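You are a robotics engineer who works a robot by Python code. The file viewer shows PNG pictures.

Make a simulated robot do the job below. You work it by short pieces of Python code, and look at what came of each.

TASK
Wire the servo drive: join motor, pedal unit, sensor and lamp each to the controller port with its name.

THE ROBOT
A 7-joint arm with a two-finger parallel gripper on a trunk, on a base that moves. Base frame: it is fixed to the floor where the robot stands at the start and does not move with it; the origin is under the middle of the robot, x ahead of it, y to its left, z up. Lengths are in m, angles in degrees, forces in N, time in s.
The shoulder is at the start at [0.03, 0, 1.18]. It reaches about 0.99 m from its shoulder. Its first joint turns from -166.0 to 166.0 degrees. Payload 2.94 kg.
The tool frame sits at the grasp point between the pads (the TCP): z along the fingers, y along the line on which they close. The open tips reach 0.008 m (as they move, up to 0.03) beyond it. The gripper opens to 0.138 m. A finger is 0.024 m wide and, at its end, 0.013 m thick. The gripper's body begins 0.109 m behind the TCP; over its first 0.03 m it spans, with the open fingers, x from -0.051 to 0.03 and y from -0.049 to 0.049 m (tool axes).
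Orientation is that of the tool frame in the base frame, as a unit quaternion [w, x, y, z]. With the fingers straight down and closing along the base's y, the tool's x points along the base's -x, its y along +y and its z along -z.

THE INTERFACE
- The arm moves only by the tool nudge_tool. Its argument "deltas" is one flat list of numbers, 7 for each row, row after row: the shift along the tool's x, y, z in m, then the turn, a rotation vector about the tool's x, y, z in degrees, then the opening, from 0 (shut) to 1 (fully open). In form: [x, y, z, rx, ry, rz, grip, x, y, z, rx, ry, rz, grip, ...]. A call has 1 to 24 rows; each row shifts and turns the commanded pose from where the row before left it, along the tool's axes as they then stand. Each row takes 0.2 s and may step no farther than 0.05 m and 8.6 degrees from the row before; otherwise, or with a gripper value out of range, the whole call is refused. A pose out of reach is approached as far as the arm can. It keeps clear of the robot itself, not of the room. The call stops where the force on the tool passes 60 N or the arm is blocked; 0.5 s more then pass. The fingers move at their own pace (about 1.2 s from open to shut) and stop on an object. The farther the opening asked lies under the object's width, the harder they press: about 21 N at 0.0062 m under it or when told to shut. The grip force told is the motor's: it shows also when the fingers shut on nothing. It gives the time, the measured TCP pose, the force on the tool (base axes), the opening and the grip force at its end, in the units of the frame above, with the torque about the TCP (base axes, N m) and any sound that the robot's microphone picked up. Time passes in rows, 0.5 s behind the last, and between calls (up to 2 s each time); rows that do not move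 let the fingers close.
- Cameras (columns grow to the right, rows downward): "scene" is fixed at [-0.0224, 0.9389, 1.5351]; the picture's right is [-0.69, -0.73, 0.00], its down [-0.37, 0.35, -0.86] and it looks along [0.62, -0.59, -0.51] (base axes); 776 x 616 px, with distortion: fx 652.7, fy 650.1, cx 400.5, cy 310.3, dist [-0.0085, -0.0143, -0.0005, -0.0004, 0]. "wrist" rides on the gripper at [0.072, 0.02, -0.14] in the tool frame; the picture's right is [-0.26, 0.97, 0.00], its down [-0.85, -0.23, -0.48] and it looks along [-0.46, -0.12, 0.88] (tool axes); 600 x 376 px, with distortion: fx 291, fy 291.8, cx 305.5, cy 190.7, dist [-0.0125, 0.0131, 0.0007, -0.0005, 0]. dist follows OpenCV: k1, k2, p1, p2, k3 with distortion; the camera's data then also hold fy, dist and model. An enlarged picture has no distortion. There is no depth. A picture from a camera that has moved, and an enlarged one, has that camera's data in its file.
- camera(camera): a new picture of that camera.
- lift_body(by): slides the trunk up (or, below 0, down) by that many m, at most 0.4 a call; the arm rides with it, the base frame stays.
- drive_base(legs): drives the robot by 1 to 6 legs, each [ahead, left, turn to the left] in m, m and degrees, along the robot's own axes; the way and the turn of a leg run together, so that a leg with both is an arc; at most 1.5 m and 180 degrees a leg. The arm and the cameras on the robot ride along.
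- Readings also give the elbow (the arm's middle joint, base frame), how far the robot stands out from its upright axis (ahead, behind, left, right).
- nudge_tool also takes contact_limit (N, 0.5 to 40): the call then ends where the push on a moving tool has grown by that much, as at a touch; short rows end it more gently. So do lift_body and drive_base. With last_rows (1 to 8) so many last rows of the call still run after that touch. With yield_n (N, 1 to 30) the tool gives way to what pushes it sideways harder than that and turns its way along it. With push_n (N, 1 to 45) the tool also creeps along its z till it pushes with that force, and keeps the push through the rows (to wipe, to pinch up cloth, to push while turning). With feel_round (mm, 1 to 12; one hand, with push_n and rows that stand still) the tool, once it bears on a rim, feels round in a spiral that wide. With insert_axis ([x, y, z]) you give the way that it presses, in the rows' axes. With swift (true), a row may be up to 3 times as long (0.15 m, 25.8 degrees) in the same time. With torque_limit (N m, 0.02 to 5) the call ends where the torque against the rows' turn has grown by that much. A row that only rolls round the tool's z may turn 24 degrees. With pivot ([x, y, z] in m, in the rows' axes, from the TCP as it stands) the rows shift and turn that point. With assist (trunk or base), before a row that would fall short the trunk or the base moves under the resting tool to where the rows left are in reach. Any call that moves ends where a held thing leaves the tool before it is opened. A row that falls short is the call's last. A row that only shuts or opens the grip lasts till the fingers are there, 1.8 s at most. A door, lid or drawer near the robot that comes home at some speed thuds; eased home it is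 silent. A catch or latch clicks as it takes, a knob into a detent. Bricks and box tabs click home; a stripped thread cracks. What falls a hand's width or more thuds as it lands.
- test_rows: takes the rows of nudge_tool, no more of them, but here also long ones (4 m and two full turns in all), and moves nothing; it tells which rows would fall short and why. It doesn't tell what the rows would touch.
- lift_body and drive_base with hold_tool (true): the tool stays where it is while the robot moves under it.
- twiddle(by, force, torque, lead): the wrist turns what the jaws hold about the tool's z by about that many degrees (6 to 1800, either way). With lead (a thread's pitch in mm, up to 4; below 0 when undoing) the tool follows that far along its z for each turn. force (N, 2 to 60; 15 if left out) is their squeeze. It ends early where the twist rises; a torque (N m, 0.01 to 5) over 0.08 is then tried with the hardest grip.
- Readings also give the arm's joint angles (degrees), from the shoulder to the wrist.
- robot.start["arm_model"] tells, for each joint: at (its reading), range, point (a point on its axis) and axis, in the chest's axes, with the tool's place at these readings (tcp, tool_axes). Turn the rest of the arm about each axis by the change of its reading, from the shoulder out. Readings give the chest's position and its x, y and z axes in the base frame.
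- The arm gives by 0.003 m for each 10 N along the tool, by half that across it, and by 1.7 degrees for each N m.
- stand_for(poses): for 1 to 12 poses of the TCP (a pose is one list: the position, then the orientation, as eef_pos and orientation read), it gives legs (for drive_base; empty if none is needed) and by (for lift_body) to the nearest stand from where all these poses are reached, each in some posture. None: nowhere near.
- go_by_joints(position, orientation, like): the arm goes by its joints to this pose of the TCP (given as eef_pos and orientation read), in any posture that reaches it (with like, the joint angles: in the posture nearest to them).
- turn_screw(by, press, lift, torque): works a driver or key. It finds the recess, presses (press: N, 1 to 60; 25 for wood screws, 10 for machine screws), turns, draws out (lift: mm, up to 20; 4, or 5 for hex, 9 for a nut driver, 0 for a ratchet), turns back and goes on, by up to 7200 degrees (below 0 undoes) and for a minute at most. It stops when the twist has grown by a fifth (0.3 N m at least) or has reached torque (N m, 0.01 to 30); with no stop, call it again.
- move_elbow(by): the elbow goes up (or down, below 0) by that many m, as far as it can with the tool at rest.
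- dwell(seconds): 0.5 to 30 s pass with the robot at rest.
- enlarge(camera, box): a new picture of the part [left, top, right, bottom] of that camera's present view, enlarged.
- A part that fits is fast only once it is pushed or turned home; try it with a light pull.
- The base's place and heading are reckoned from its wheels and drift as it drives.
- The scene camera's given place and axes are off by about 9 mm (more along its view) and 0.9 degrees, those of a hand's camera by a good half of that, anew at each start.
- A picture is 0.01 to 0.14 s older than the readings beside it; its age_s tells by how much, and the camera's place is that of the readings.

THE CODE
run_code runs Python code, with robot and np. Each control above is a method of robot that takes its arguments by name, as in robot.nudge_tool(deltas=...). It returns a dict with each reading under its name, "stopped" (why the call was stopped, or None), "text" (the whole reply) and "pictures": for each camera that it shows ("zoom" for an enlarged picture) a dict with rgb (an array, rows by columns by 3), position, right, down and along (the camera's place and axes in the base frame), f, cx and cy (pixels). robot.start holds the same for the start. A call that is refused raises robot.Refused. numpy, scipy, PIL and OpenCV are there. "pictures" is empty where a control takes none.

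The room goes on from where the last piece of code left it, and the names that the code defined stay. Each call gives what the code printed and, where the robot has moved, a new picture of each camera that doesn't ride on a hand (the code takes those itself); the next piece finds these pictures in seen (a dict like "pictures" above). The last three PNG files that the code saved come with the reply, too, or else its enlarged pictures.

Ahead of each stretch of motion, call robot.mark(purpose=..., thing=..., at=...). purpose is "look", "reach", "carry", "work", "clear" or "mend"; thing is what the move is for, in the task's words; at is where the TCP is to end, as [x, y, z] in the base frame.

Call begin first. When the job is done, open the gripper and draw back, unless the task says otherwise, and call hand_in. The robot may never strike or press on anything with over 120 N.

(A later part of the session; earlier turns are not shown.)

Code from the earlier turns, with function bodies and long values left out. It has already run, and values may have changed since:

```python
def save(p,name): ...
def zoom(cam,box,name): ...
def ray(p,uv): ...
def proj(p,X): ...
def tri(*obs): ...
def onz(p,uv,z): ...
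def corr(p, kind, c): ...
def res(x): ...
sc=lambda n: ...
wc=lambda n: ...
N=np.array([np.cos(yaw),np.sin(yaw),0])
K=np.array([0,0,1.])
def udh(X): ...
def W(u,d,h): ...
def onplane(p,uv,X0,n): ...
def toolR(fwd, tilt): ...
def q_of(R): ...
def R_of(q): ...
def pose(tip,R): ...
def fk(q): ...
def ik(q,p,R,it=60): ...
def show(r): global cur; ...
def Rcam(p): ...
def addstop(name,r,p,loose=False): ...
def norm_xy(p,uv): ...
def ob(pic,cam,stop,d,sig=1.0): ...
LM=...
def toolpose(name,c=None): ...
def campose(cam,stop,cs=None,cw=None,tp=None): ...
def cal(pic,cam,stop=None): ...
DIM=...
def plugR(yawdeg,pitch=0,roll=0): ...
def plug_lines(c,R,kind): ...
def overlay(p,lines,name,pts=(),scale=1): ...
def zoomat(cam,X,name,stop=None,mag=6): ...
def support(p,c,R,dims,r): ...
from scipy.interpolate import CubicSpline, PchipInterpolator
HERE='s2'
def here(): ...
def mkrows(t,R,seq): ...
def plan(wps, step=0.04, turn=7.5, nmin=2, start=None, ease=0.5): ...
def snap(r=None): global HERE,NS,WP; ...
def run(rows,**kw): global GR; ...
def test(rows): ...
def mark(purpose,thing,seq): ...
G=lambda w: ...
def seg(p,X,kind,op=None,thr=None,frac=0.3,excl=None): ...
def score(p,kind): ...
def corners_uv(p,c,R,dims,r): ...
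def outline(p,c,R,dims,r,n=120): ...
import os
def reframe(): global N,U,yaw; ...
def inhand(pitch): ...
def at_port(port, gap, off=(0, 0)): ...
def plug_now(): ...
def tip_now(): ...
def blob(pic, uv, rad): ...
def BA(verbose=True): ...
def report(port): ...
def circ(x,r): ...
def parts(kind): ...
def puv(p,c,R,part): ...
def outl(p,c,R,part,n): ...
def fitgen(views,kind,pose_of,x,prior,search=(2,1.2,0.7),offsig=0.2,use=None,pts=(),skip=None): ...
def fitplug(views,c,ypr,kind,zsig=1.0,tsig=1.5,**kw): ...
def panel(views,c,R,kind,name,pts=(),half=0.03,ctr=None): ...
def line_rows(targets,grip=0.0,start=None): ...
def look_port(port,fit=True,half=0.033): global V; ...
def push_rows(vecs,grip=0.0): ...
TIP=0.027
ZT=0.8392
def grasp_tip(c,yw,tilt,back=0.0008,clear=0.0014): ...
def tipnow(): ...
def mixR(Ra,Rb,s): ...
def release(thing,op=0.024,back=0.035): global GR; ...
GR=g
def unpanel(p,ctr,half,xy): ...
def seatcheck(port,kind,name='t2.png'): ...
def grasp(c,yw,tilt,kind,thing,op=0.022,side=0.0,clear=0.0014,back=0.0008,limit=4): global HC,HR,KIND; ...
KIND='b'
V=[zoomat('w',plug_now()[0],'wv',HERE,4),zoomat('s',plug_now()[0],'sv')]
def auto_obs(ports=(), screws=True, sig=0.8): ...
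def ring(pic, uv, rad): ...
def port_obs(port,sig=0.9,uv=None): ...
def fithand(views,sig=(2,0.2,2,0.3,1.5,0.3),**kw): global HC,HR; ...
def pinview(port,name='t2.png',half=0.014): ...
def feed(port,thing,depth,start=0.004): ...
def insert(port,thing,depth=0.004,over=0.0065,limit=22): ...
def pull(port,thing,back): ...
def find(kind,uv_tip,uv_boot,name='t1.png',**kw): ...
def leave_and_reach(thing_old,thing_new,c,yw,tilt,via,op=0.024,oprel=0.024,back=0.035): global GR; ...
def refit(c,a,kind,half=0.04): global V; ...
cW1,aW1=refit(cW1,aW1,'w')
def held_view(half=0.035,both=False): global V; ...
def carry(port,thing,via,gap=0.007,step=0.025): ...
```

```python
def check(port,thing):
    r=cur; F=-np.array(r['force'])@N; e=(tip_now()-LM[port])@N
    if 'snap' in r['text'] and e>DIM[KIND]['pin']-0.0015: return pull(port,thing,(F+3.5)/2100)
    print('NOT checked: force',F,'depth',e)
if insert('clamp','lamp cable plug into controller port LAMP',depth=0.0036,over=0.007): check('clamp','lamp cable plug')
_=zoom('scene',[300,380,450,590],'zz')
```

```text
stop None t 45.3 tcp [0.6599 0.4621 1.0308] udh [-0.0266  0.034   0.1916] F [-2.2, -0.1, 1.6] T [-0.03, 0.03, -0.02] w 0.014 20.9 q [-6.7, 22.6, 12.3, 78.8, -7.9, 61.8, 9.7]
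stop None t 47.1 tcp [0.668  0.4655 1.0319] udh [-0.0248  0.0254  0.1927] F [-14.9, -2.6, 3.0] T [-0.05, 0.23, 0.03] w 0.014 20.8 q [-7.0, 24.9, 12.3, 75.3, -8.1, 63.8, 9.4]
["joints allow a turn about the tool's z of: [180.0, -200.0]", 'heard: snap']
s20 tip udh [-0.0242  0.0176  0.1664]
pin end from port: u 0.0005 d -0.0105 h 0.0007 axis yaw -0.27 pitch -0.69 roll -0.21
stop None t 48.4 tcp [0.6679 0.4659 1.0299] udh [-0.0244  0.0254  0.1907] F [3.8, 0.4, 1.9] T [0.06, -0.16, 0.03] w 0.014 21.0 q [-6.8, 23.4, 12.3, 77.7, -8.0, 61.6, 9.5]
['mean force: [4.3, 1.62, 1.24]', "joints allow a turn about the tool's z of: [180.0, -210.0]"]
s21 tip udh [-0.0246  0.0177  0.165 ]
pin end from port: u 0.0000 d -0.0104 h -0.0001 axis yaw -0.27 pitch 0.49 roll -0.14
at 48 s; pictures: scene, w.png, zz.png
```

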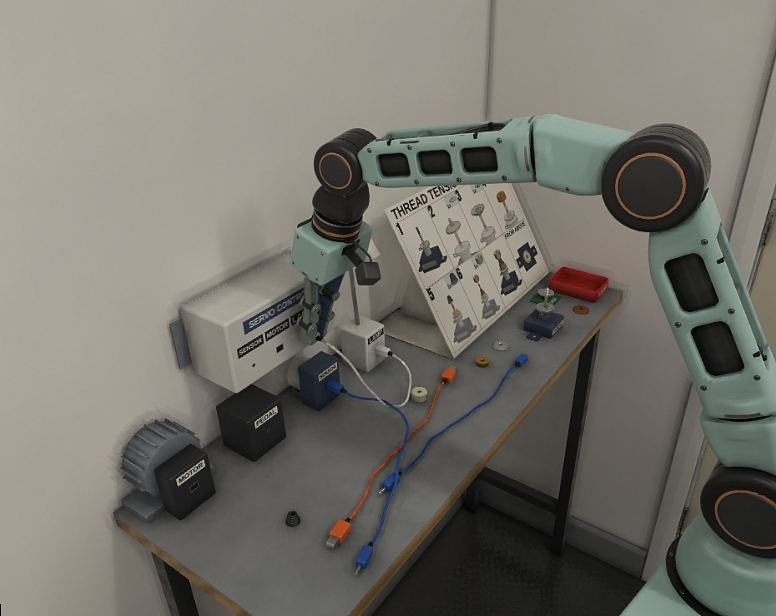

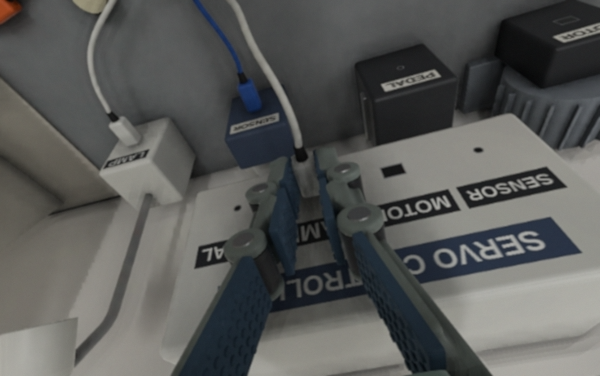

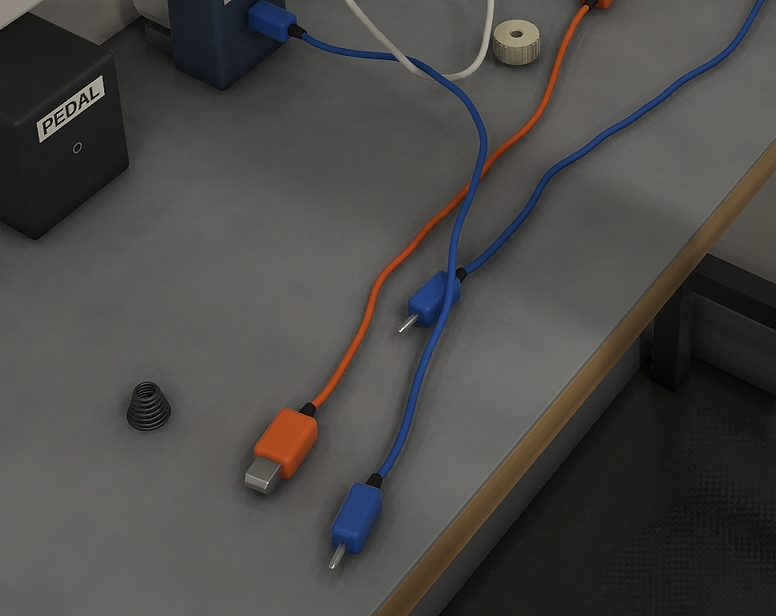

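```python
V=[zoomat('s',np.array([0.4908,0.4845,0.8463]),'sB')]
cB1,aB1=fitplug(V,np.array([0.4908,0.4845,0.8463]),98.7,'b',zsig=0.2,tsig=0.7)
panel(V,cB1,plugR(*aB1),'b','t1.png',half=0.06)
```

```text
fit n [(0, 'body', 88), (0, 'boot', 14)] off [-0.0059 -0.0002] rms 0.38
plug [0.4903 0.4845 0.8463] udh [0.0274 0.1962 0.0071] ypr [98.6189 -0.0944 -0.0683]
at 48 s; pictures: sB.png, t1.png
```

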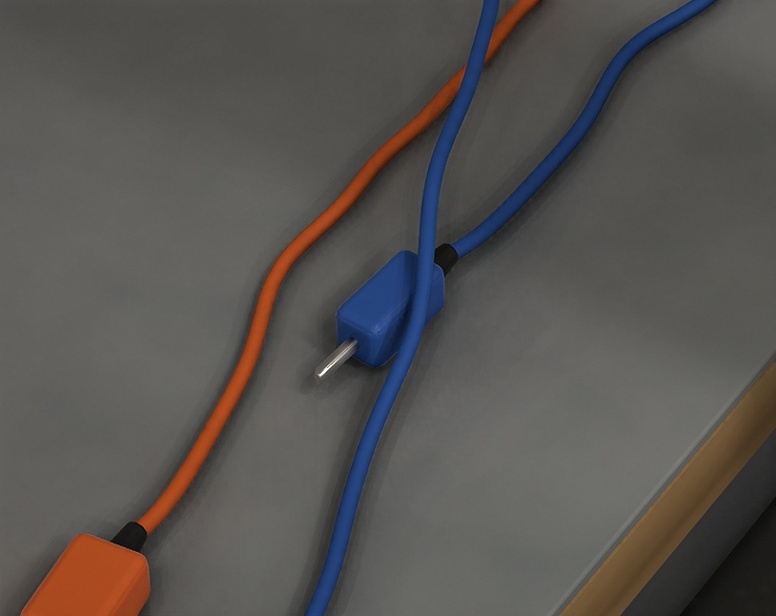

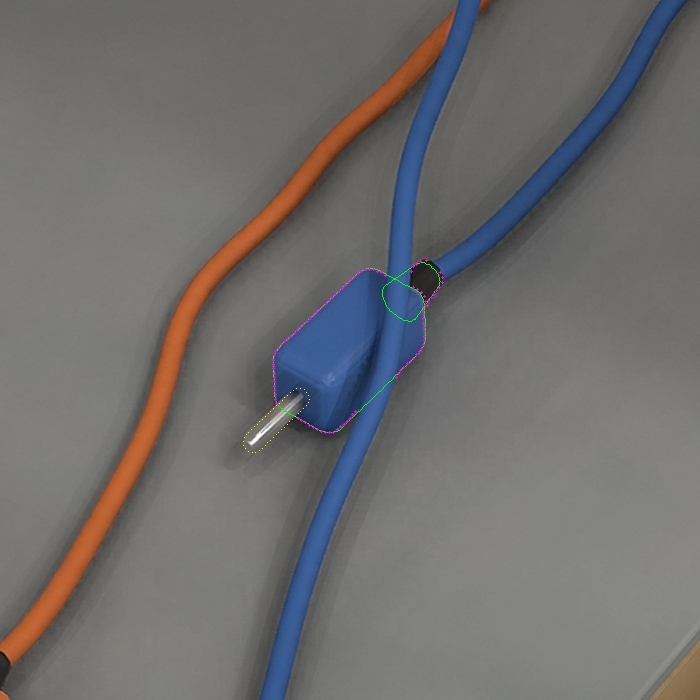

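```python
Rp=plugR(aB1[0]); p=V[0]
for uv,h in [((470,80),0.026),((437,165),0.02),((427,250),0.0162),((422,290),0.015),((412,335),0.012),((400,370),0.01),((380,415),0.007),((360,470),0.004),((340,545),0.002),((318,610),0.002)]:
    print('A',uv,[np.round(1000*Rp.T@(onz(p,uv,ZT+hh)-cB1)) for hh in (h,h+0.005)])
for uv in [(420,122),(375,165),(330,215),(285,260),(265,295),(255,345),(230,400),(200,455),(165,510)]:
    print('O',np.round(1000*Rp.T@(onz(p,uv,ZT+0.002)-cB1)))
```

```text
A (470, 80) [array([-58., -20.,  19.]), array([-54., -16.,  24.])]
A (437, 165) [array([-34., -12.,  13.]), array([-30.,  -9.,  18.])]
A (427, 250) [array([-13.,   1.,   9.]), array([-9.,  4., 14.])]
A (422, 290) [array([-3.,  7.,  8.]), array([ 1., 11., 13.])]
A (412, 335) [array([ 8., 13.,  5.]), array([12., 16., 10.])]
A (400, 370) [array([17., 16.,  3.]), array([20., 19.,  8.])]
A (380, 415) [array([28., 19., -0.]), array([32., 22.,  5.])]
A (360, 470) [array([42., 24., -3.]), array([45., 27.,  2.])]
A (340, 545) [array([60., 33., -5.]), array([63., 36., -0.])]
A (318, 610) [array([77., 40., -5.]), array([80., 43., -0.])]
O [-59. -37.  -5.]
O [-40. -37.  -5.]
O [-20. -35.  -5.]
O [ -1. -34.  -5.]
O [ 11. -30.  -5.]
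O [ 25. -22.  -5.]
O [ 42. -15.  -5.]
O [ 59. -10.  -5.]
O [76. -6. -5.]
at 48 s; pictures: none, as the robot has not moved
```

```python
fB=plugR(aB1[0])[:,0]
p0,Ra=tipnow(); pg,Rg=grasp_tip(cB1,aB1[0],25); gr=G(0.024); GR=gr
pre=pg+fB*0.036-Rg[:,2]*0.012+K*0.02
rows,seq=plan([(p0-Ra[:,2]*0.03,Ra,gr),(W(0.025,0.135,0.165),mixR(Ra,Rg,0.55),G(0.008)),(pre,Rg,G(0.008))],step=0.03)
i=int(np.argmax([np.linalg.norm(s[0]+s[1][:,2]*TIP-p0)>0.05 for s in seq])); rows[:i+1,6]=gr
test(rows)
robot.mark(purpose='clear',thing='lamp cable plug',at=[float(a) for a in p0-Ra[:,2]*(0.03+TIP)])
r=robot.nudge_tool(deltas=[0,0,0,0,0,0,gr]); show(r)
mark('reach','pedal cable plug',seq); r=run(rows)
cB1w,aB1w=refit(cB1,aB1,'b',half=0.05)
_=zoomat('w',cB1+fB*0.01,'wB',HERE,2.5)
```

```text
13 rows; every row is in reach
stop None t 49.4 tcp [0.6679 0.4659 1.0299] udh [-0.0244  0.0254  0.1907] F [0.9, 0.1, 1.3] T [-0.01, 0.02, 0.0] w 0.0239 0.0 q [-6.8, 23.4, 12.3, 77.7, -8.0, 61.5, 9.5]
stop None t 52.5 tcp [0.4835 0.5027 0.9026] udh [0.0466 0.1995 0.0634] F [0.6, -0.2, 0.5] T [-0.03, 0.04, -0.01] w 0.0082 0.1 q [13.3, 18.1, 27.6, 111.9, 21.6, 52.3, -98.6]
["joints allow a turn about the tool's z of: [280.0, -150.0]"]
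s22 tip udh [0.0571 0.1985 0.0395]
fit n [(0, 'body', 85), (0, 'boot', 25)] off [0.01   0.0518] rms 0.34
plug [0.4896 0.4842 0.8464] udh [0.0272 0.197  0.0072] ypr [98.7705  0.5057 -0.2474]
at 52 s; pictures: scene, w.png, t1.png, wB.png
```

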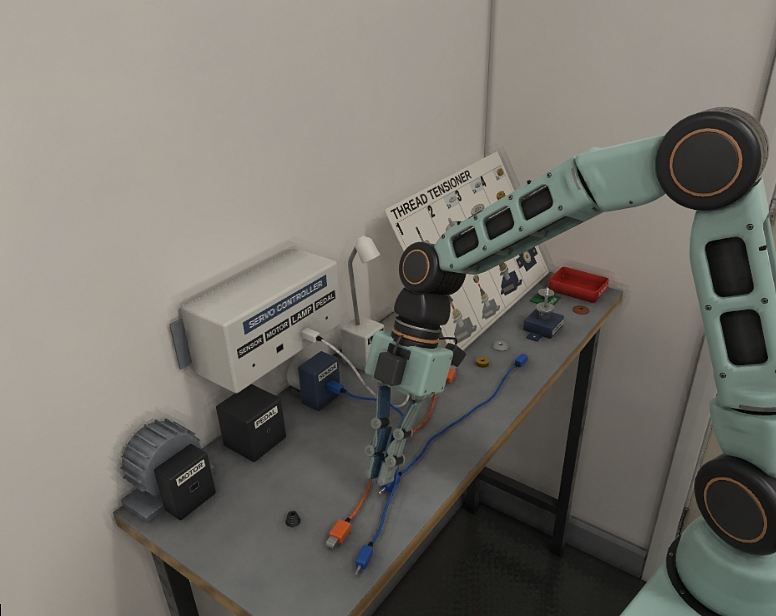

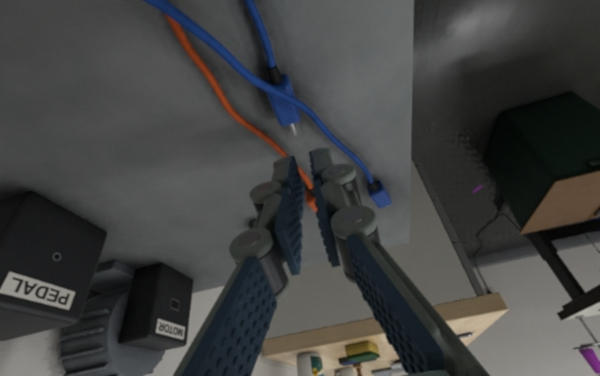

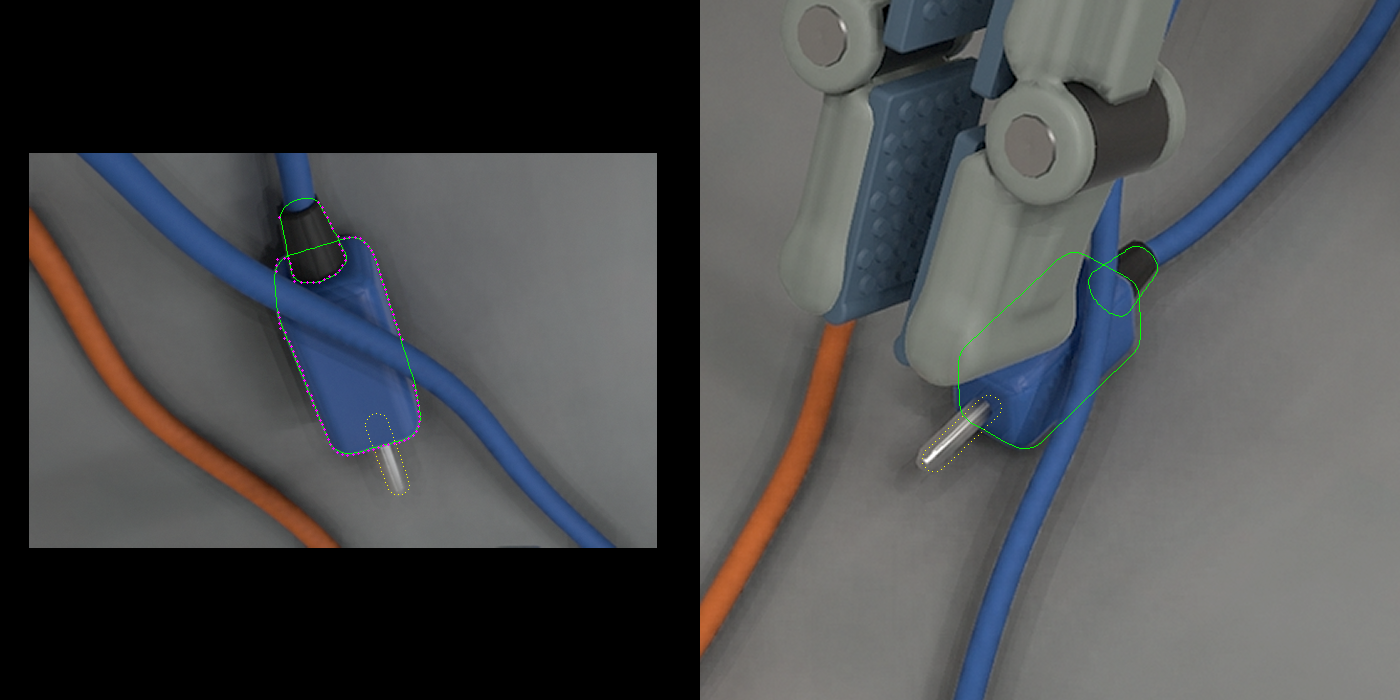

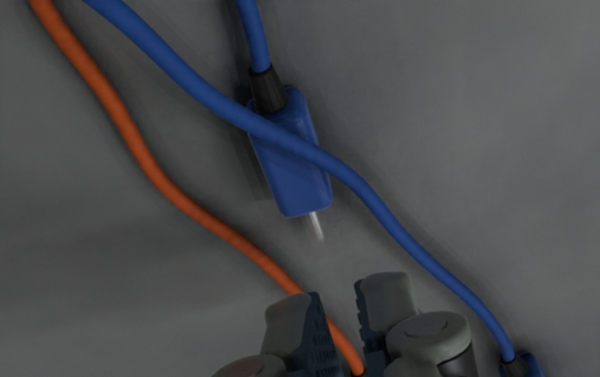

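```python
pw=cal('wB','w',HERE); ps=cal('sB','s'); Rp=plugR(aB1w[0])
def curve3d(pa,uva,pb,uvb,hs=np.arange(0,0.08,0.0002)):
    B=np.array(uvb,float);t=np.linspace(0,len(B)-1,600);Bd=CubicSpline(np.arange(len(B)),B)(t);out=[]
    for uv in uva:
        Xs=np.array([onz(pa,uv,ZT+h) for h in hs]);d=[np.linalg.norm(Bd-proj(pb,X),axis=1).min() for X in Xs];i=int(np.argmin(d));out.append((Xs[i],d[i]))
    return out
for X,e in curve3d(pw,[(165,58),(215,100),(265,129),(320,157),(355,181),(385,218),(415,250),(450,280),(485,315)],ps,[(490,0),(470,80),(437,165),(427,250),(422,290),(412,335),(400,370),(380,415),(360,470),(340,545),(318,610)]):
    print('A',np.round(1000*Rp.T@(X-cB1w),1),round(e,1))
for uv in [(165,185),(205,220),(245,246),(280,275)]: print('O',np.round(1000*Rp.T@(onz(pw,uv,ZT+0.002)-cB1w),1))
```

```text
A [-38.1 -14.3  14.4] 0.3
A [-27.5  -8.6  15. ] 0.3
A [-16.4  -1.7  12.2] 0.3
A [-1.6  7.   6.2] 0.0
A [13.  12.9 -0.6] 1.5
A [20.  18.   7.8] 0.2
A [43.6 23.8 -2.6] 0.3
A [60.7 32.2 -3.8] 0.3
A [77.4 40.9 -0.8] 0.7
O [  2.  -33.3  -5.2]
O [ 15.7 -28.3  -5.2]
O [ 27.9 -21.5  -5.2]
O [ 41.9 -15.8  -5.2]
at 52 s; pictures: none, as the robot has not moved
```

```python
pg,Rg=grasp_tip(cB1w,aB1w[0],25,back=0.001); fB=Rp[:,0]; yB=Rp[:,1]
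ent=pg+fB*0.039+K*0.0013; g0=G(0.008); g1=G(0.0205)
t,R=here()
tg=[(ent-yB*0.001+K*0.018-fB*0.005,g0),(ent-yB*0.001+K*0.008-fB*0.002,g0),(ent-yB*0.001,g0),(ent+yB*0.0008,g1),(ent+yB*0.0008,g1)]
tg+=[(pg+(ent-pg)*s+yB*0.0008,g1) for s in (0.88,0.75,0.6,0.45,0.3,0.17,0.06,0)]
seq=[(p-Rg[:,2]*TIP,Rg,g) for p,g in tg]; rows=mkrows(t,R,seq)
mark('reach','pedal cable plug',seq); r=run(rows,contact_limit=6)
V=[zoomat('w',cB1w,'wv',HERE,3),zoomat('s',cB1w,'sv')]; os.remove('sv.png'); os.remove('wv.png')
c_,a_=fitplug(V[:1],cB1w,aB1w,'b',zsig=0.3,tsig=0.7,search=(3,2,1.2,0.7)); panel(V,c_,plugR(*a_),'b','t1.png',half=0.055)
t,R=here(); print(R.T@(c_-t))
```

```text
stop None t 56.1 tcp [0.4906 0.4706 0.872 ] udh [0.0137 0.1986 0.0328] F [-0.6, 0.6, 3.4] T [0.07, 0.01, 0.02] w 0.0204 0.0 q [16.2, 21.2, 26.6, 113.5, 20.7, 49.4, -103.7]
["joints allow a turn about the tool's z of: [290.0, -140.0]"]
s23 tip udh [0.0249 0.1978 0.0073]
fit n [(0, 'body', 95), (0, 'boot', 26)] off [ 0.0019 -0.0895] rms 0.39
plug [0.4903 0.4834 0.8461] udh [0.0263 0.1965 0.0069] ypr [98.6396  0.4938 -0.6825]
[-0.0012 -0.0013  0.0279]
at 56 s; pictures: scene, w.png, t1.png
```

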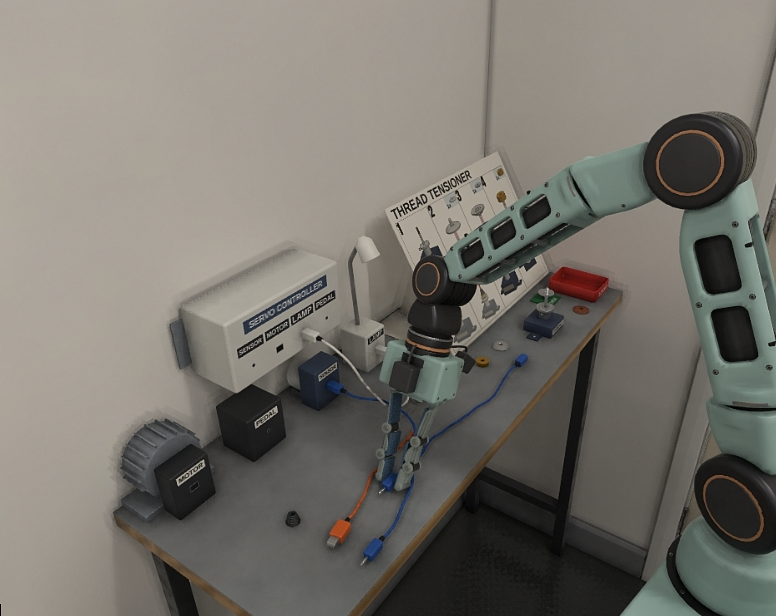

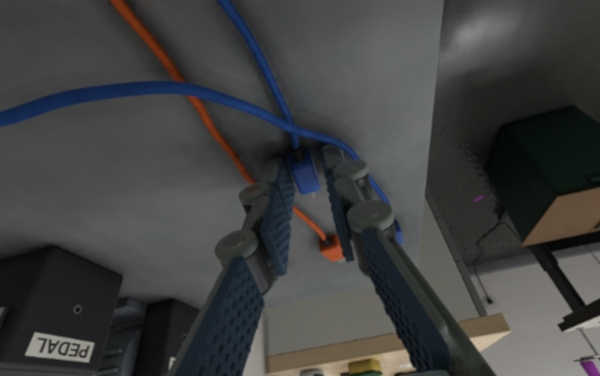

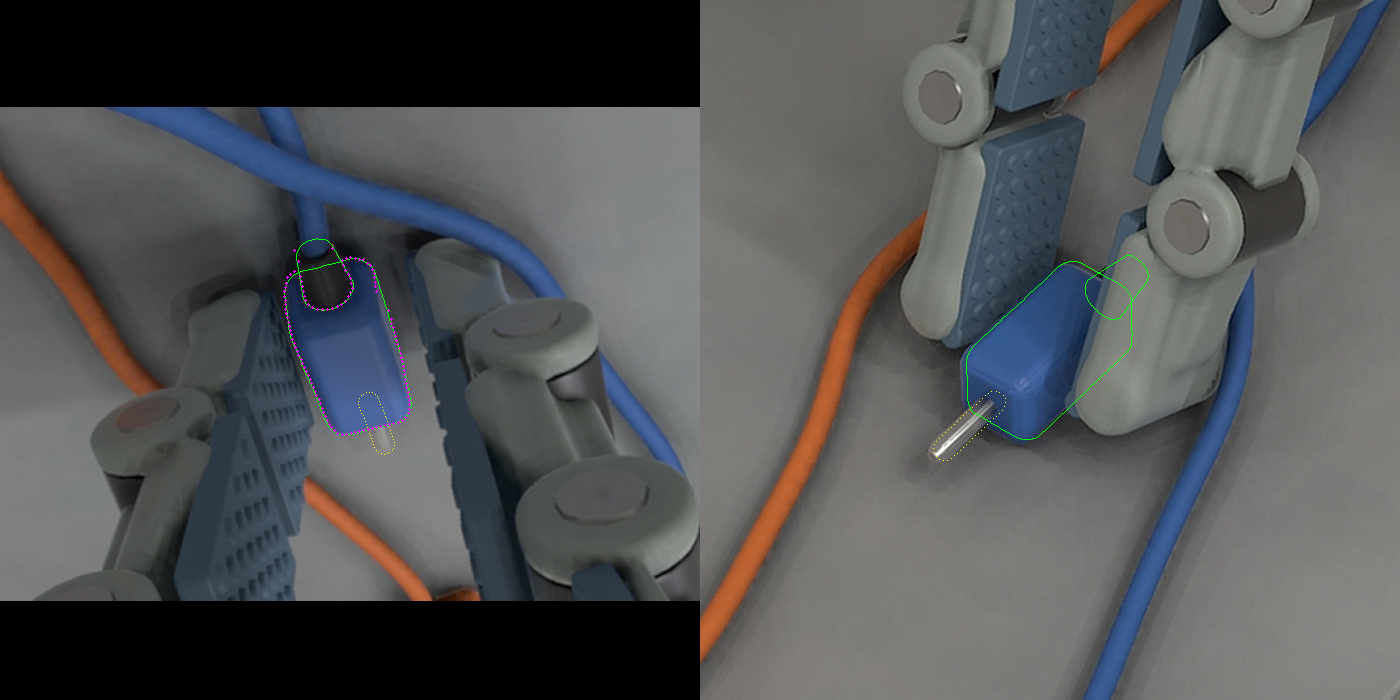

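```python
robot.mark(purpose='reach',thing='pedal cable plug',at=[float(a) for a in here()[0]])
r=run([0,0,0,0,0,0,0]); KIND='b'; t,R=here(); HC=R.T@(np.r_[c_[:2],ZT+0.0071]-t); HC[1]=0; HR=inhand(25); held_view()
if 0.013<r['gripper_width']<0.015:
    carry('pedal','pedal cable plug to pedal unit',[(W(0.045,0.193,0.024),0.04),(W(0.078,0.15,0.04),0.42),(W(0.075,0.075,0.043),0.9)],step=0.022)
    auto_obs(); port_obs('pedal'); SDL=BA(); look_port('pedal'); pinview('pedal')
```

```text
stop None t 56.9 tcp [0.4908 0.4702 0.872 ] udh [0.0133 0.1985 0.0328] F [-0.7, 0.4, 0.8] T [0.01, -0.04, -0.02] w 0.0139 20.7 q [16.3, 21.2, 26.6, 113.5, 20.8, 49.4, -103.8]
['mean force: [0.08, 0.16, 0.8]', "joints allow a turn about the tool's z of: [290.0, -140.0]"]
s24 tip udh [0.0245 0.1977 0.0073]
fit n [(0, 'body', 24), (0, 'boot', 29)] off [ 0.0421 -0.0076] rms 0.39
in hand [-0.0013  0.0001  0.0279] tilt 24.58 change [ 0.3011  0.0414 -0.0407 -0.0237 -0.4211  0.0082]
14 every row is in reach
stop None t 60.2 tcp [0.6267 0.5581 0.9051] udh [0.0739 0.0484 0.0659] F [-0.2, 1.2, -0.1] T [-0.02, -0.04, 0.02] w 0.0143 20.9 q [-31.1, 24.5, -4.8, 98.7, -8.5, 33.8, 22.3]
["joints allow a turn about the tool's z of: [200.0, -230.0]"]
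s25 tip udh [0.0739 0.0371 0.0416]
g_u1 [-1.3 -0.3] g_u2 [-1.3  0.7] g_l1 [-0.7 -0. ] g_l2 [-1.7  0.4] 
pedal seen-predicted mm [-0.046   0.0873] size mm [3.5706 4.5847]
rms 0.37 bad []
scene [-0.0025  0.0053  0.0057] [ 0.3907 -0.1541  1.0998] wrist [-0.0022 -0.0011  0.0052] [ 0.313   0.5785 -0.0253]
this stop [ 0.0001  0.0001 -0.0001] [ 0.0075  0.0145 -0.0317]
fit n [(0, 'body', 22), (0, 'boot', 34), (1, 'boot', 34)] off [ 0.0417 -0.0374 -0.0082 -0.039 ] rms 0.33
in hand [-0.0012  0.0001  0.0274] tilt 23.57 change [ 0.1337  0.0323 -0.5652 -0.0116 -1.0101 -0.002 ]
pin end from port: u 0.0028 d 0.0066 h 0.0011 axis yaw 0.26 pitch 0.76 roll -0.18
at 60 s; pictures: scene, w.png, t1.png, t2.png
```

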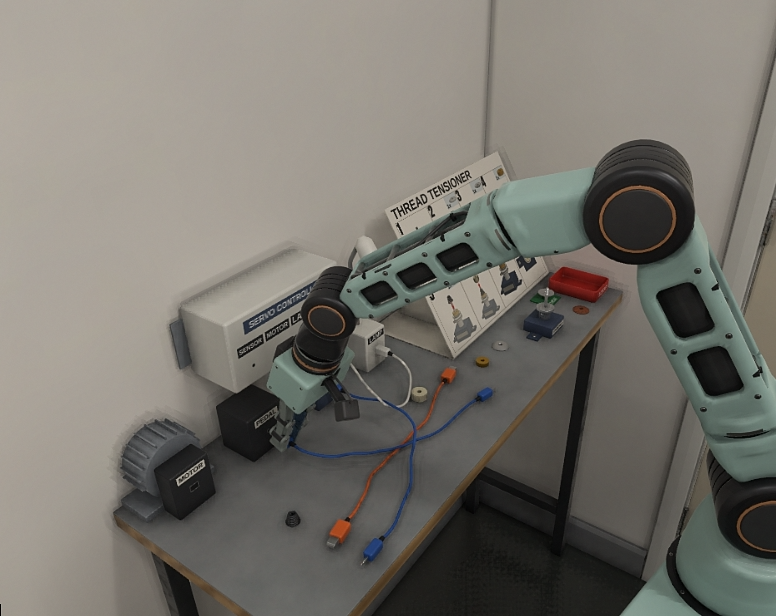

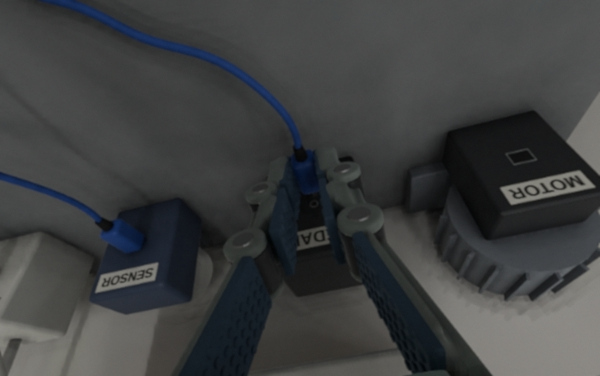

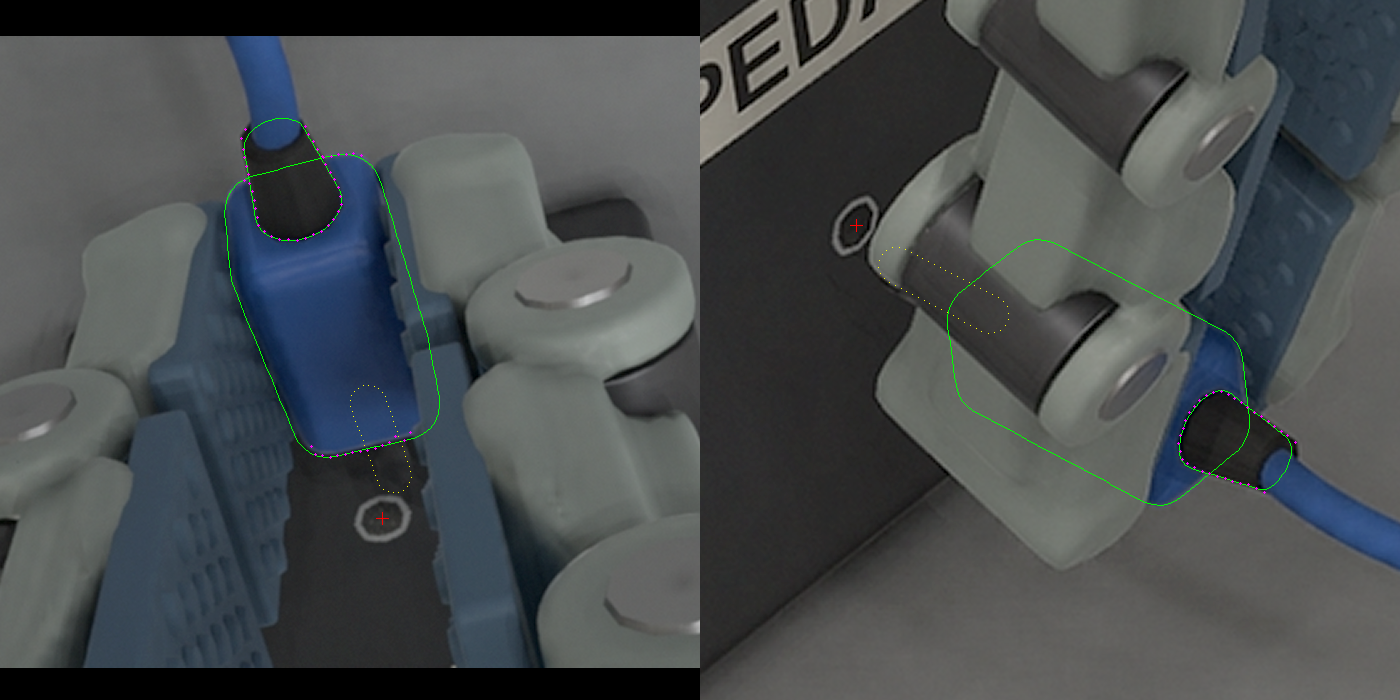

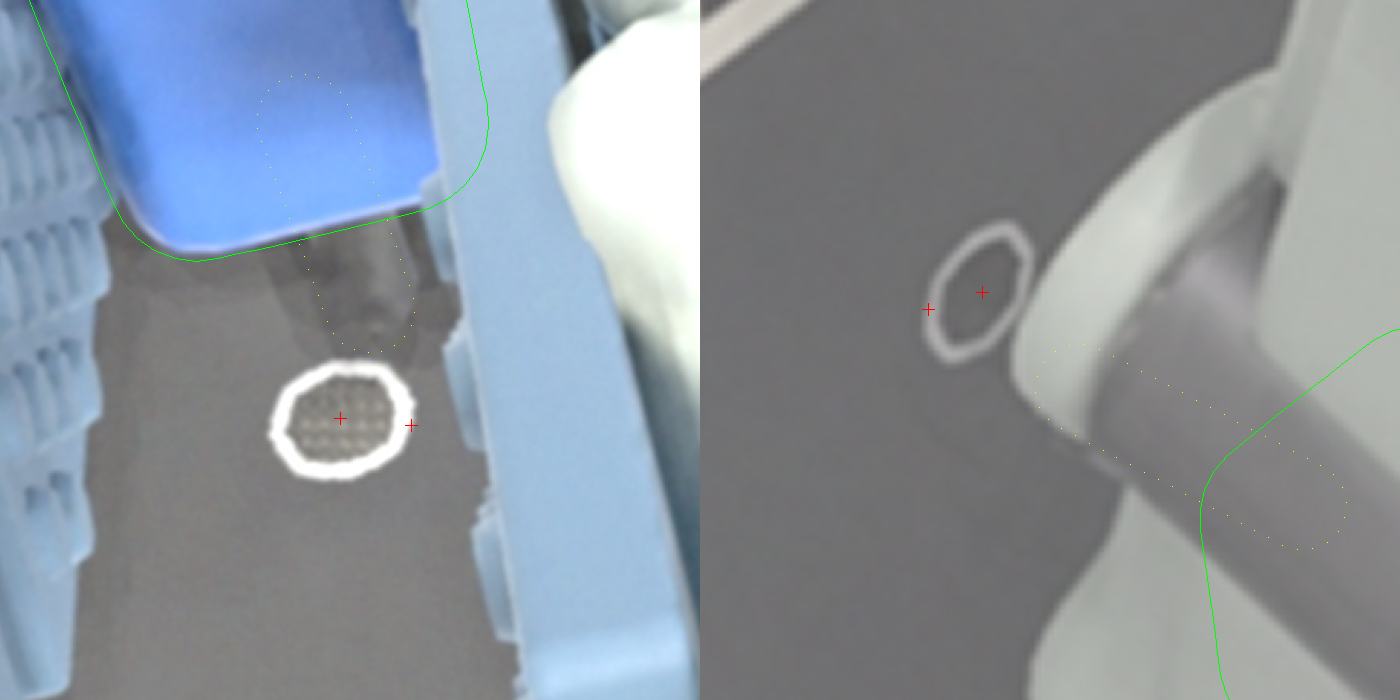

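```python
HR=inhand(24.5); HC=np.array([-0.0011,0.0001,0.0274]); report('pedal')
def feed(port,thing,depth,start=0.004):
    gaps=[start+0.0012,start]+list(np.arange(start-0.0025,-depth-1e-6,-0.0025)); rows,seq=line_rows([at_port(port,g) for g in gaps])
    robot.mark(purpose='work',thing=thing,at=[float(a) for a in line_rows([at_port(port,-DIM[KIND]['pin'])])[1][0][0]])
    r=robot.nudge_tool(deltas=[float(a) for a in rows.ravel()],contact_limit=6); show(r); return r,gaps[-1],seq[-1][1]
if insert('pedal','pedal cable plug into pedal unit',depth=0.006,over=0.007): check('pedal','pedal cable plug')
_=zoom('scene',[290,350,530,590],'zz')
```

```text
pin end from port: u 0.0028 d 0.0066 h 0.0006 axis yaw 0.25 pitch -0.17 roll -0.19
stop None t 61.7 tcp [0.6379 0.5579 0.9046] udh [0.0716 0.0375 0.0654] F [-3.1, -0.9, -0.2] T [-0.06, 0.04, -0.01] w 0.0139 20.7 q [-30.1, 25.8, -4.4, 96.9, -7.9, 33.8, 21.2]
stop None t 63.7 tcp [0.6487 0.5587 0.9044] udh [0.0703 0.0267 0.0652] F [-11.1, -3.3, 1.4] T [-0.08, 0.16, -0.03] w 0.0139 21.0 q [-29.3, 27.7, -4.0, 93.7, -7.4, 35.8, 20.4]
["joints allow a turn about the tool's z of: [200.0, -230.0]", 'heard: snap']
s26 tip udh [0.0706 0.0162 0.0407]
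pin end from port: u -0.0007 d -0.0141 h -0.0003 axis yaw 0.09 pitch -0.42 roll -0.08
stop None t 65.0 tcp [0.6483 0.5586 0.9039] udh [0.0703 0.0271 0.0647] F [3.2, 0.0, -1.1] T [-0.05, -0.06, -0.03] w 0.0139 20.6 q [-29.7, 27.0, -4.4, 95.0, -7.8, 34.2, 20.8]
['mean force: [2.35, -0.15, -0.56]', "joints allow a turn about the tool's z of: [200.0, -230.0]"]
s27 tip udh [0.0702 0.0158 0.0399]
pin end from port: u -0.0011 d -0.0145 h -0.0007 axis yaw 0.09 pitch 0.37 roll 0.06
at 65 s; pictures: scene, w.png, zz.png
```

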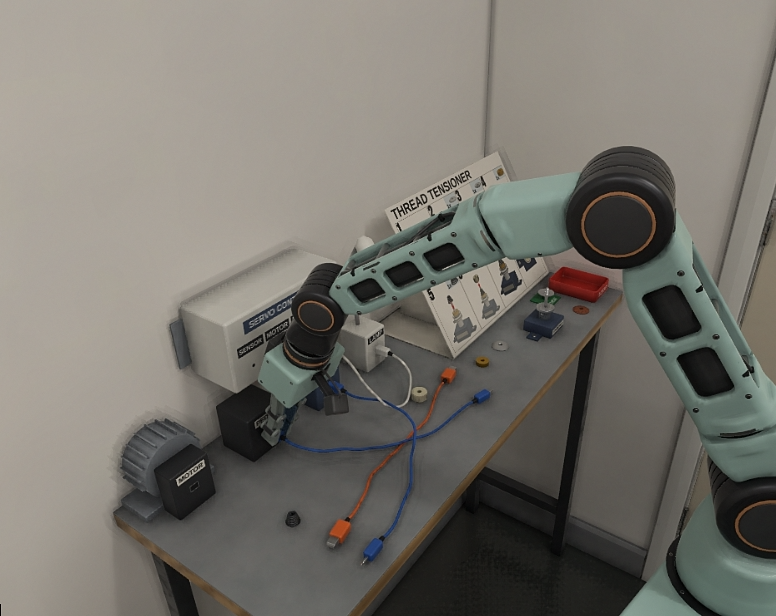

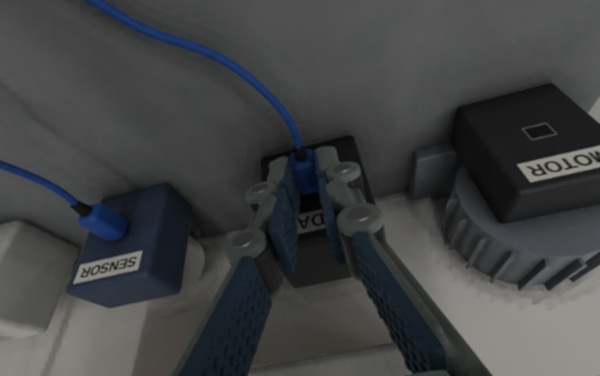

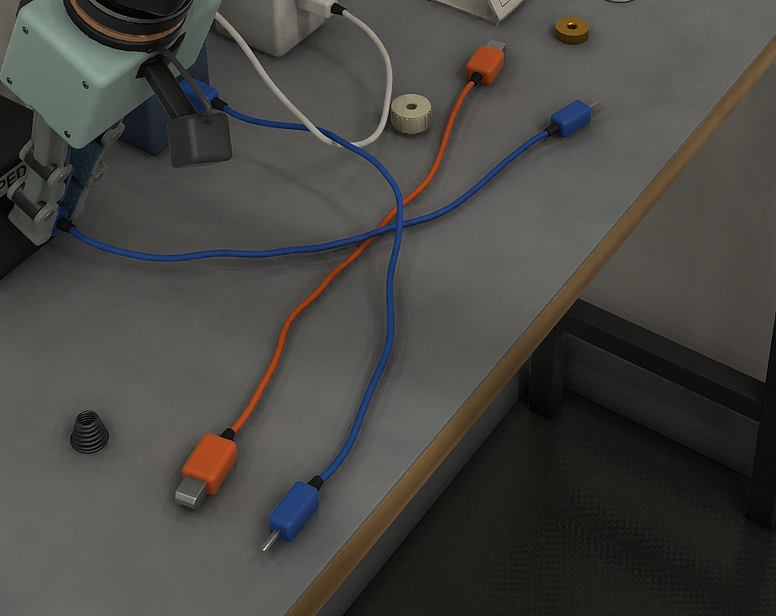

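```python
cA1,aA1=find('b',(362,564),(384,537))
leave_and_reach('pedal cable plug','sensor cable, free plug',cA1,aA1[0],18,[(W(0.095,0.15,0.085),0.5)])
cA1,aA1=refit(cA1,aA1,'b')
```

```text
fit n [(0, 'body', 106), (0, 'boot', 20)] off [ 0.0016 -0.0031] rms 0.38
plug [0.4201 0.5814 0.8462] udh [0.1359 0.2469 0.007 ] ypr [104.0638  -0.3903  -0.3472]
14 every row is in reach
stop None t 65.6 tcp [0.6471 0.5597 0.9052] udh [0.0716 0.0281 0.066 ] F [0.5, 0.1, -0.2] T [-0.03, -0.04, -0.01] w 0.0238 0.0 q [-29.8, 26.9, -4.4, 95.3, -7.9, 34.1, 21.0]
stop None t 68.9 tcp [0.4194 0.5699 0.8998] udh [0.1247 0.2498 0.0606] F [0.5, -0.5, -0.8] T [-0.02, 0.02, -0.01] w 0.0238 0.1 q [-6.6, 12.6, 21.9, 116.3, 17.0, 49.1, -86.9]
["joints allow a turn about the tool's z of: [270.0, -90.0]"]
s28 tip udh [0.133  0.2499 0.035 ]
fit n [(0, 'body', 100), (0, 'boot', 26)] off [-0.0044 -0.0304] rms 0.32
plug [0.4183 0.5813 0.846 ] udh [0.136  0.2487 0.0068] ypr [104.492    0.0094  -0.5069]
at 69 s; pictures: scene, w.png, t1.png
```

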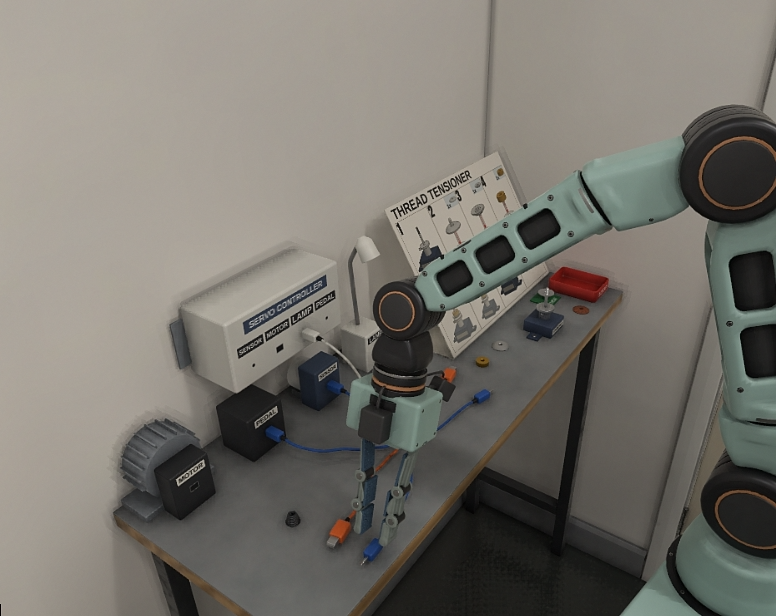

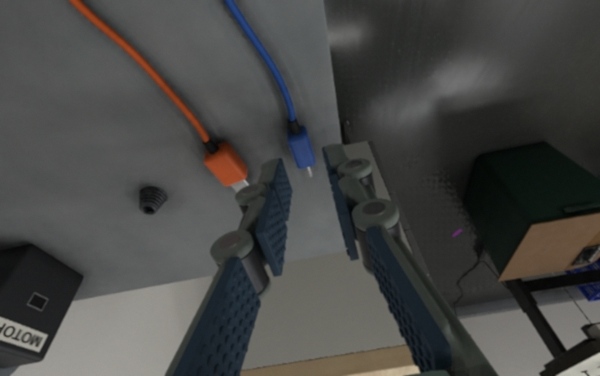

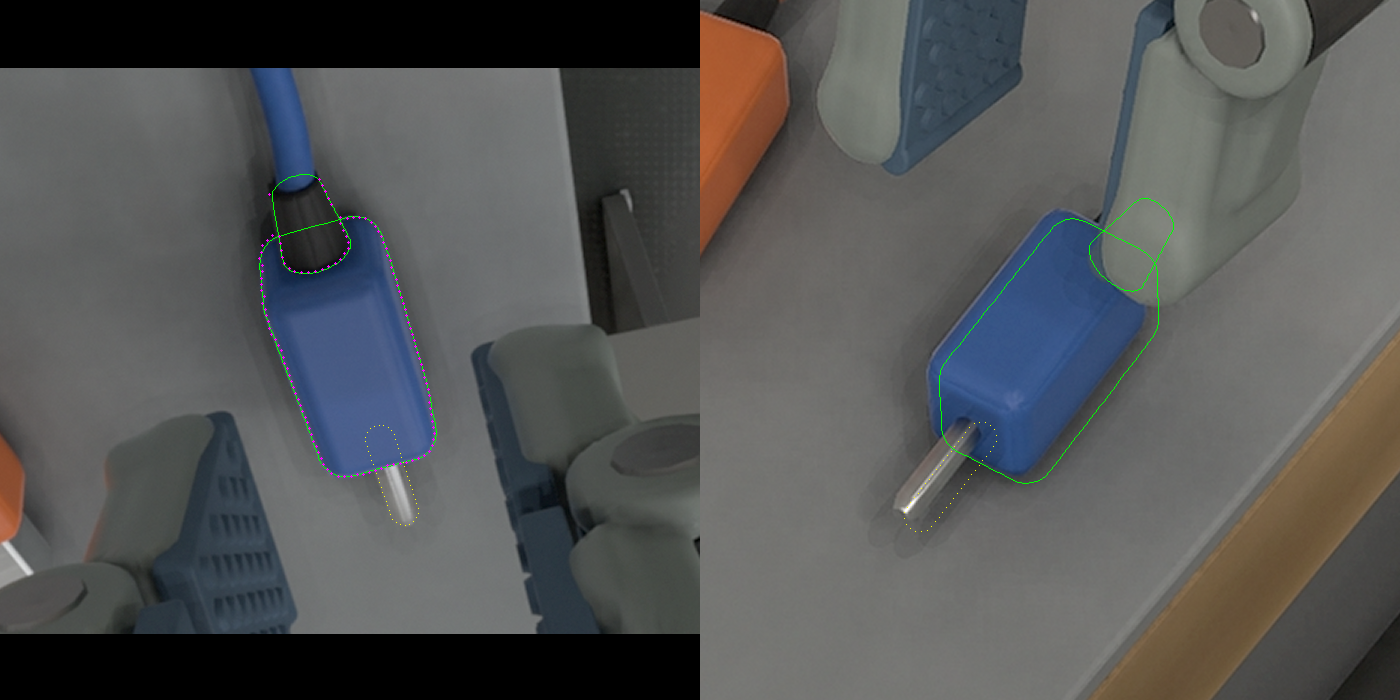

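```python
if grasp(cA1,104.3,18,'b','sensor cable, free plug',op=0.024,back=0.0012,clear=0.0018):
    held_view()
    if 0.013<cur['gripper_width']<0.015:
        carry('csensor','sensor cable plug to controller port SENSOR',[(W(0.126,0.24,0.04),0.06),(W(0.098,0.155,0.135),0.52),(W(0.081,0.068,0.164),0.93)],step=0.028)
        auto_obs(); port_obs('csensor'); SDL=BA(); look_port('csensor'); pinview('csensor')
```

```text
stop None t 70.5 tcp [0.4226 0.5733 0.8738] udh [0.1274 0.246  0.0346] F [0.3, 1.1, 0.0] T [0.0, 0.05, -0.04] w 0.0238 0.0 q [-7.1, 15.7, 21.9, 117.7, 16.6, 44.6, -87.3]
stop None t 71.3 tcp [0.4225 0.5734 0.8737] udh [0.1275 0.246  0.0345] F [0.5, -0.8, 0.2] T [0.02, -0.02, -0.01] w 0.014 21.0 q [-6.9, 15.6, 22.0, 117.9, 16.8, 44.4, -87.9]
['mean force: [0.05, -0.21, -0.19]', "joints allow a turn about the tool's z of: [270.0, -150.0]"]
s29 tip udh [0.135  0.2468 0.0079]
in hand [-0.0009  0.      0.0281]
fit n [(0, 'body', 22), (0, 'boot', 25)] off [0.022  0.0347] rms 0.31
in hand [-0.0012  0.0001  0.0279] tilt 17.65 change [-0.3129  0.0145 -0.2237  0.0069 -0.3456 -0.0459]
14 every row is in reach
stop None t 74.6 tcp [0.6272 0.5632 1.0313] udh [0.0788 0.047  0.1921] F [-0.2, -0.2, 1.1] T [0.0, -0.02, 0.0] w 0.014 21.3 q [-22.1, 23.3, 6.9, 77.4, -9.1, 62.9, 20.3]
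["joints allow a turn about the tool's z of: [190.0, -210.0]"]
s30 tip udh [0.079  0.0391 0.1658]
g_u1 [-0.7  1.8] g_u2 [-0.2  2.1] g_l1 [-1.9  3. ] g_l2 [-0.5  2. ] 
csensor seen-predicted mm [-0.2882  0.1785] size mm [3.2723 4.2323]
rms 0.37 bad []
scene [-0.0027  0.0053  0.0058] [ 0.387  -0.1374  1.1151] wrist [-0.0022 -0.0011  0.0053] [ 0.3103  0.5745 -0.0139]
this stop [ 0.      0.0002 -0.0002] [-0.0039 -0.0253  0.0365]
fit n [(0, 'body', 22), (0, 'boot', 24), (1, 'boot', 35)] off [ 0.0003 -0.0891 -0.0529 -0.0756] rms 0.3
in hand [-0.0009  0.0001  0.0271] tilt 18.18 change [ 0.312   0.0184 -0.7201 -0.0191  0.5279 -0.0426]
pin end from port: u 0.0000 d 0.0086 h -0.0004 axis yaw -0.09 pitch -0.51 roll -0.09
at 75 s; pictures: scene, w.png, t1.png, t2.png
```

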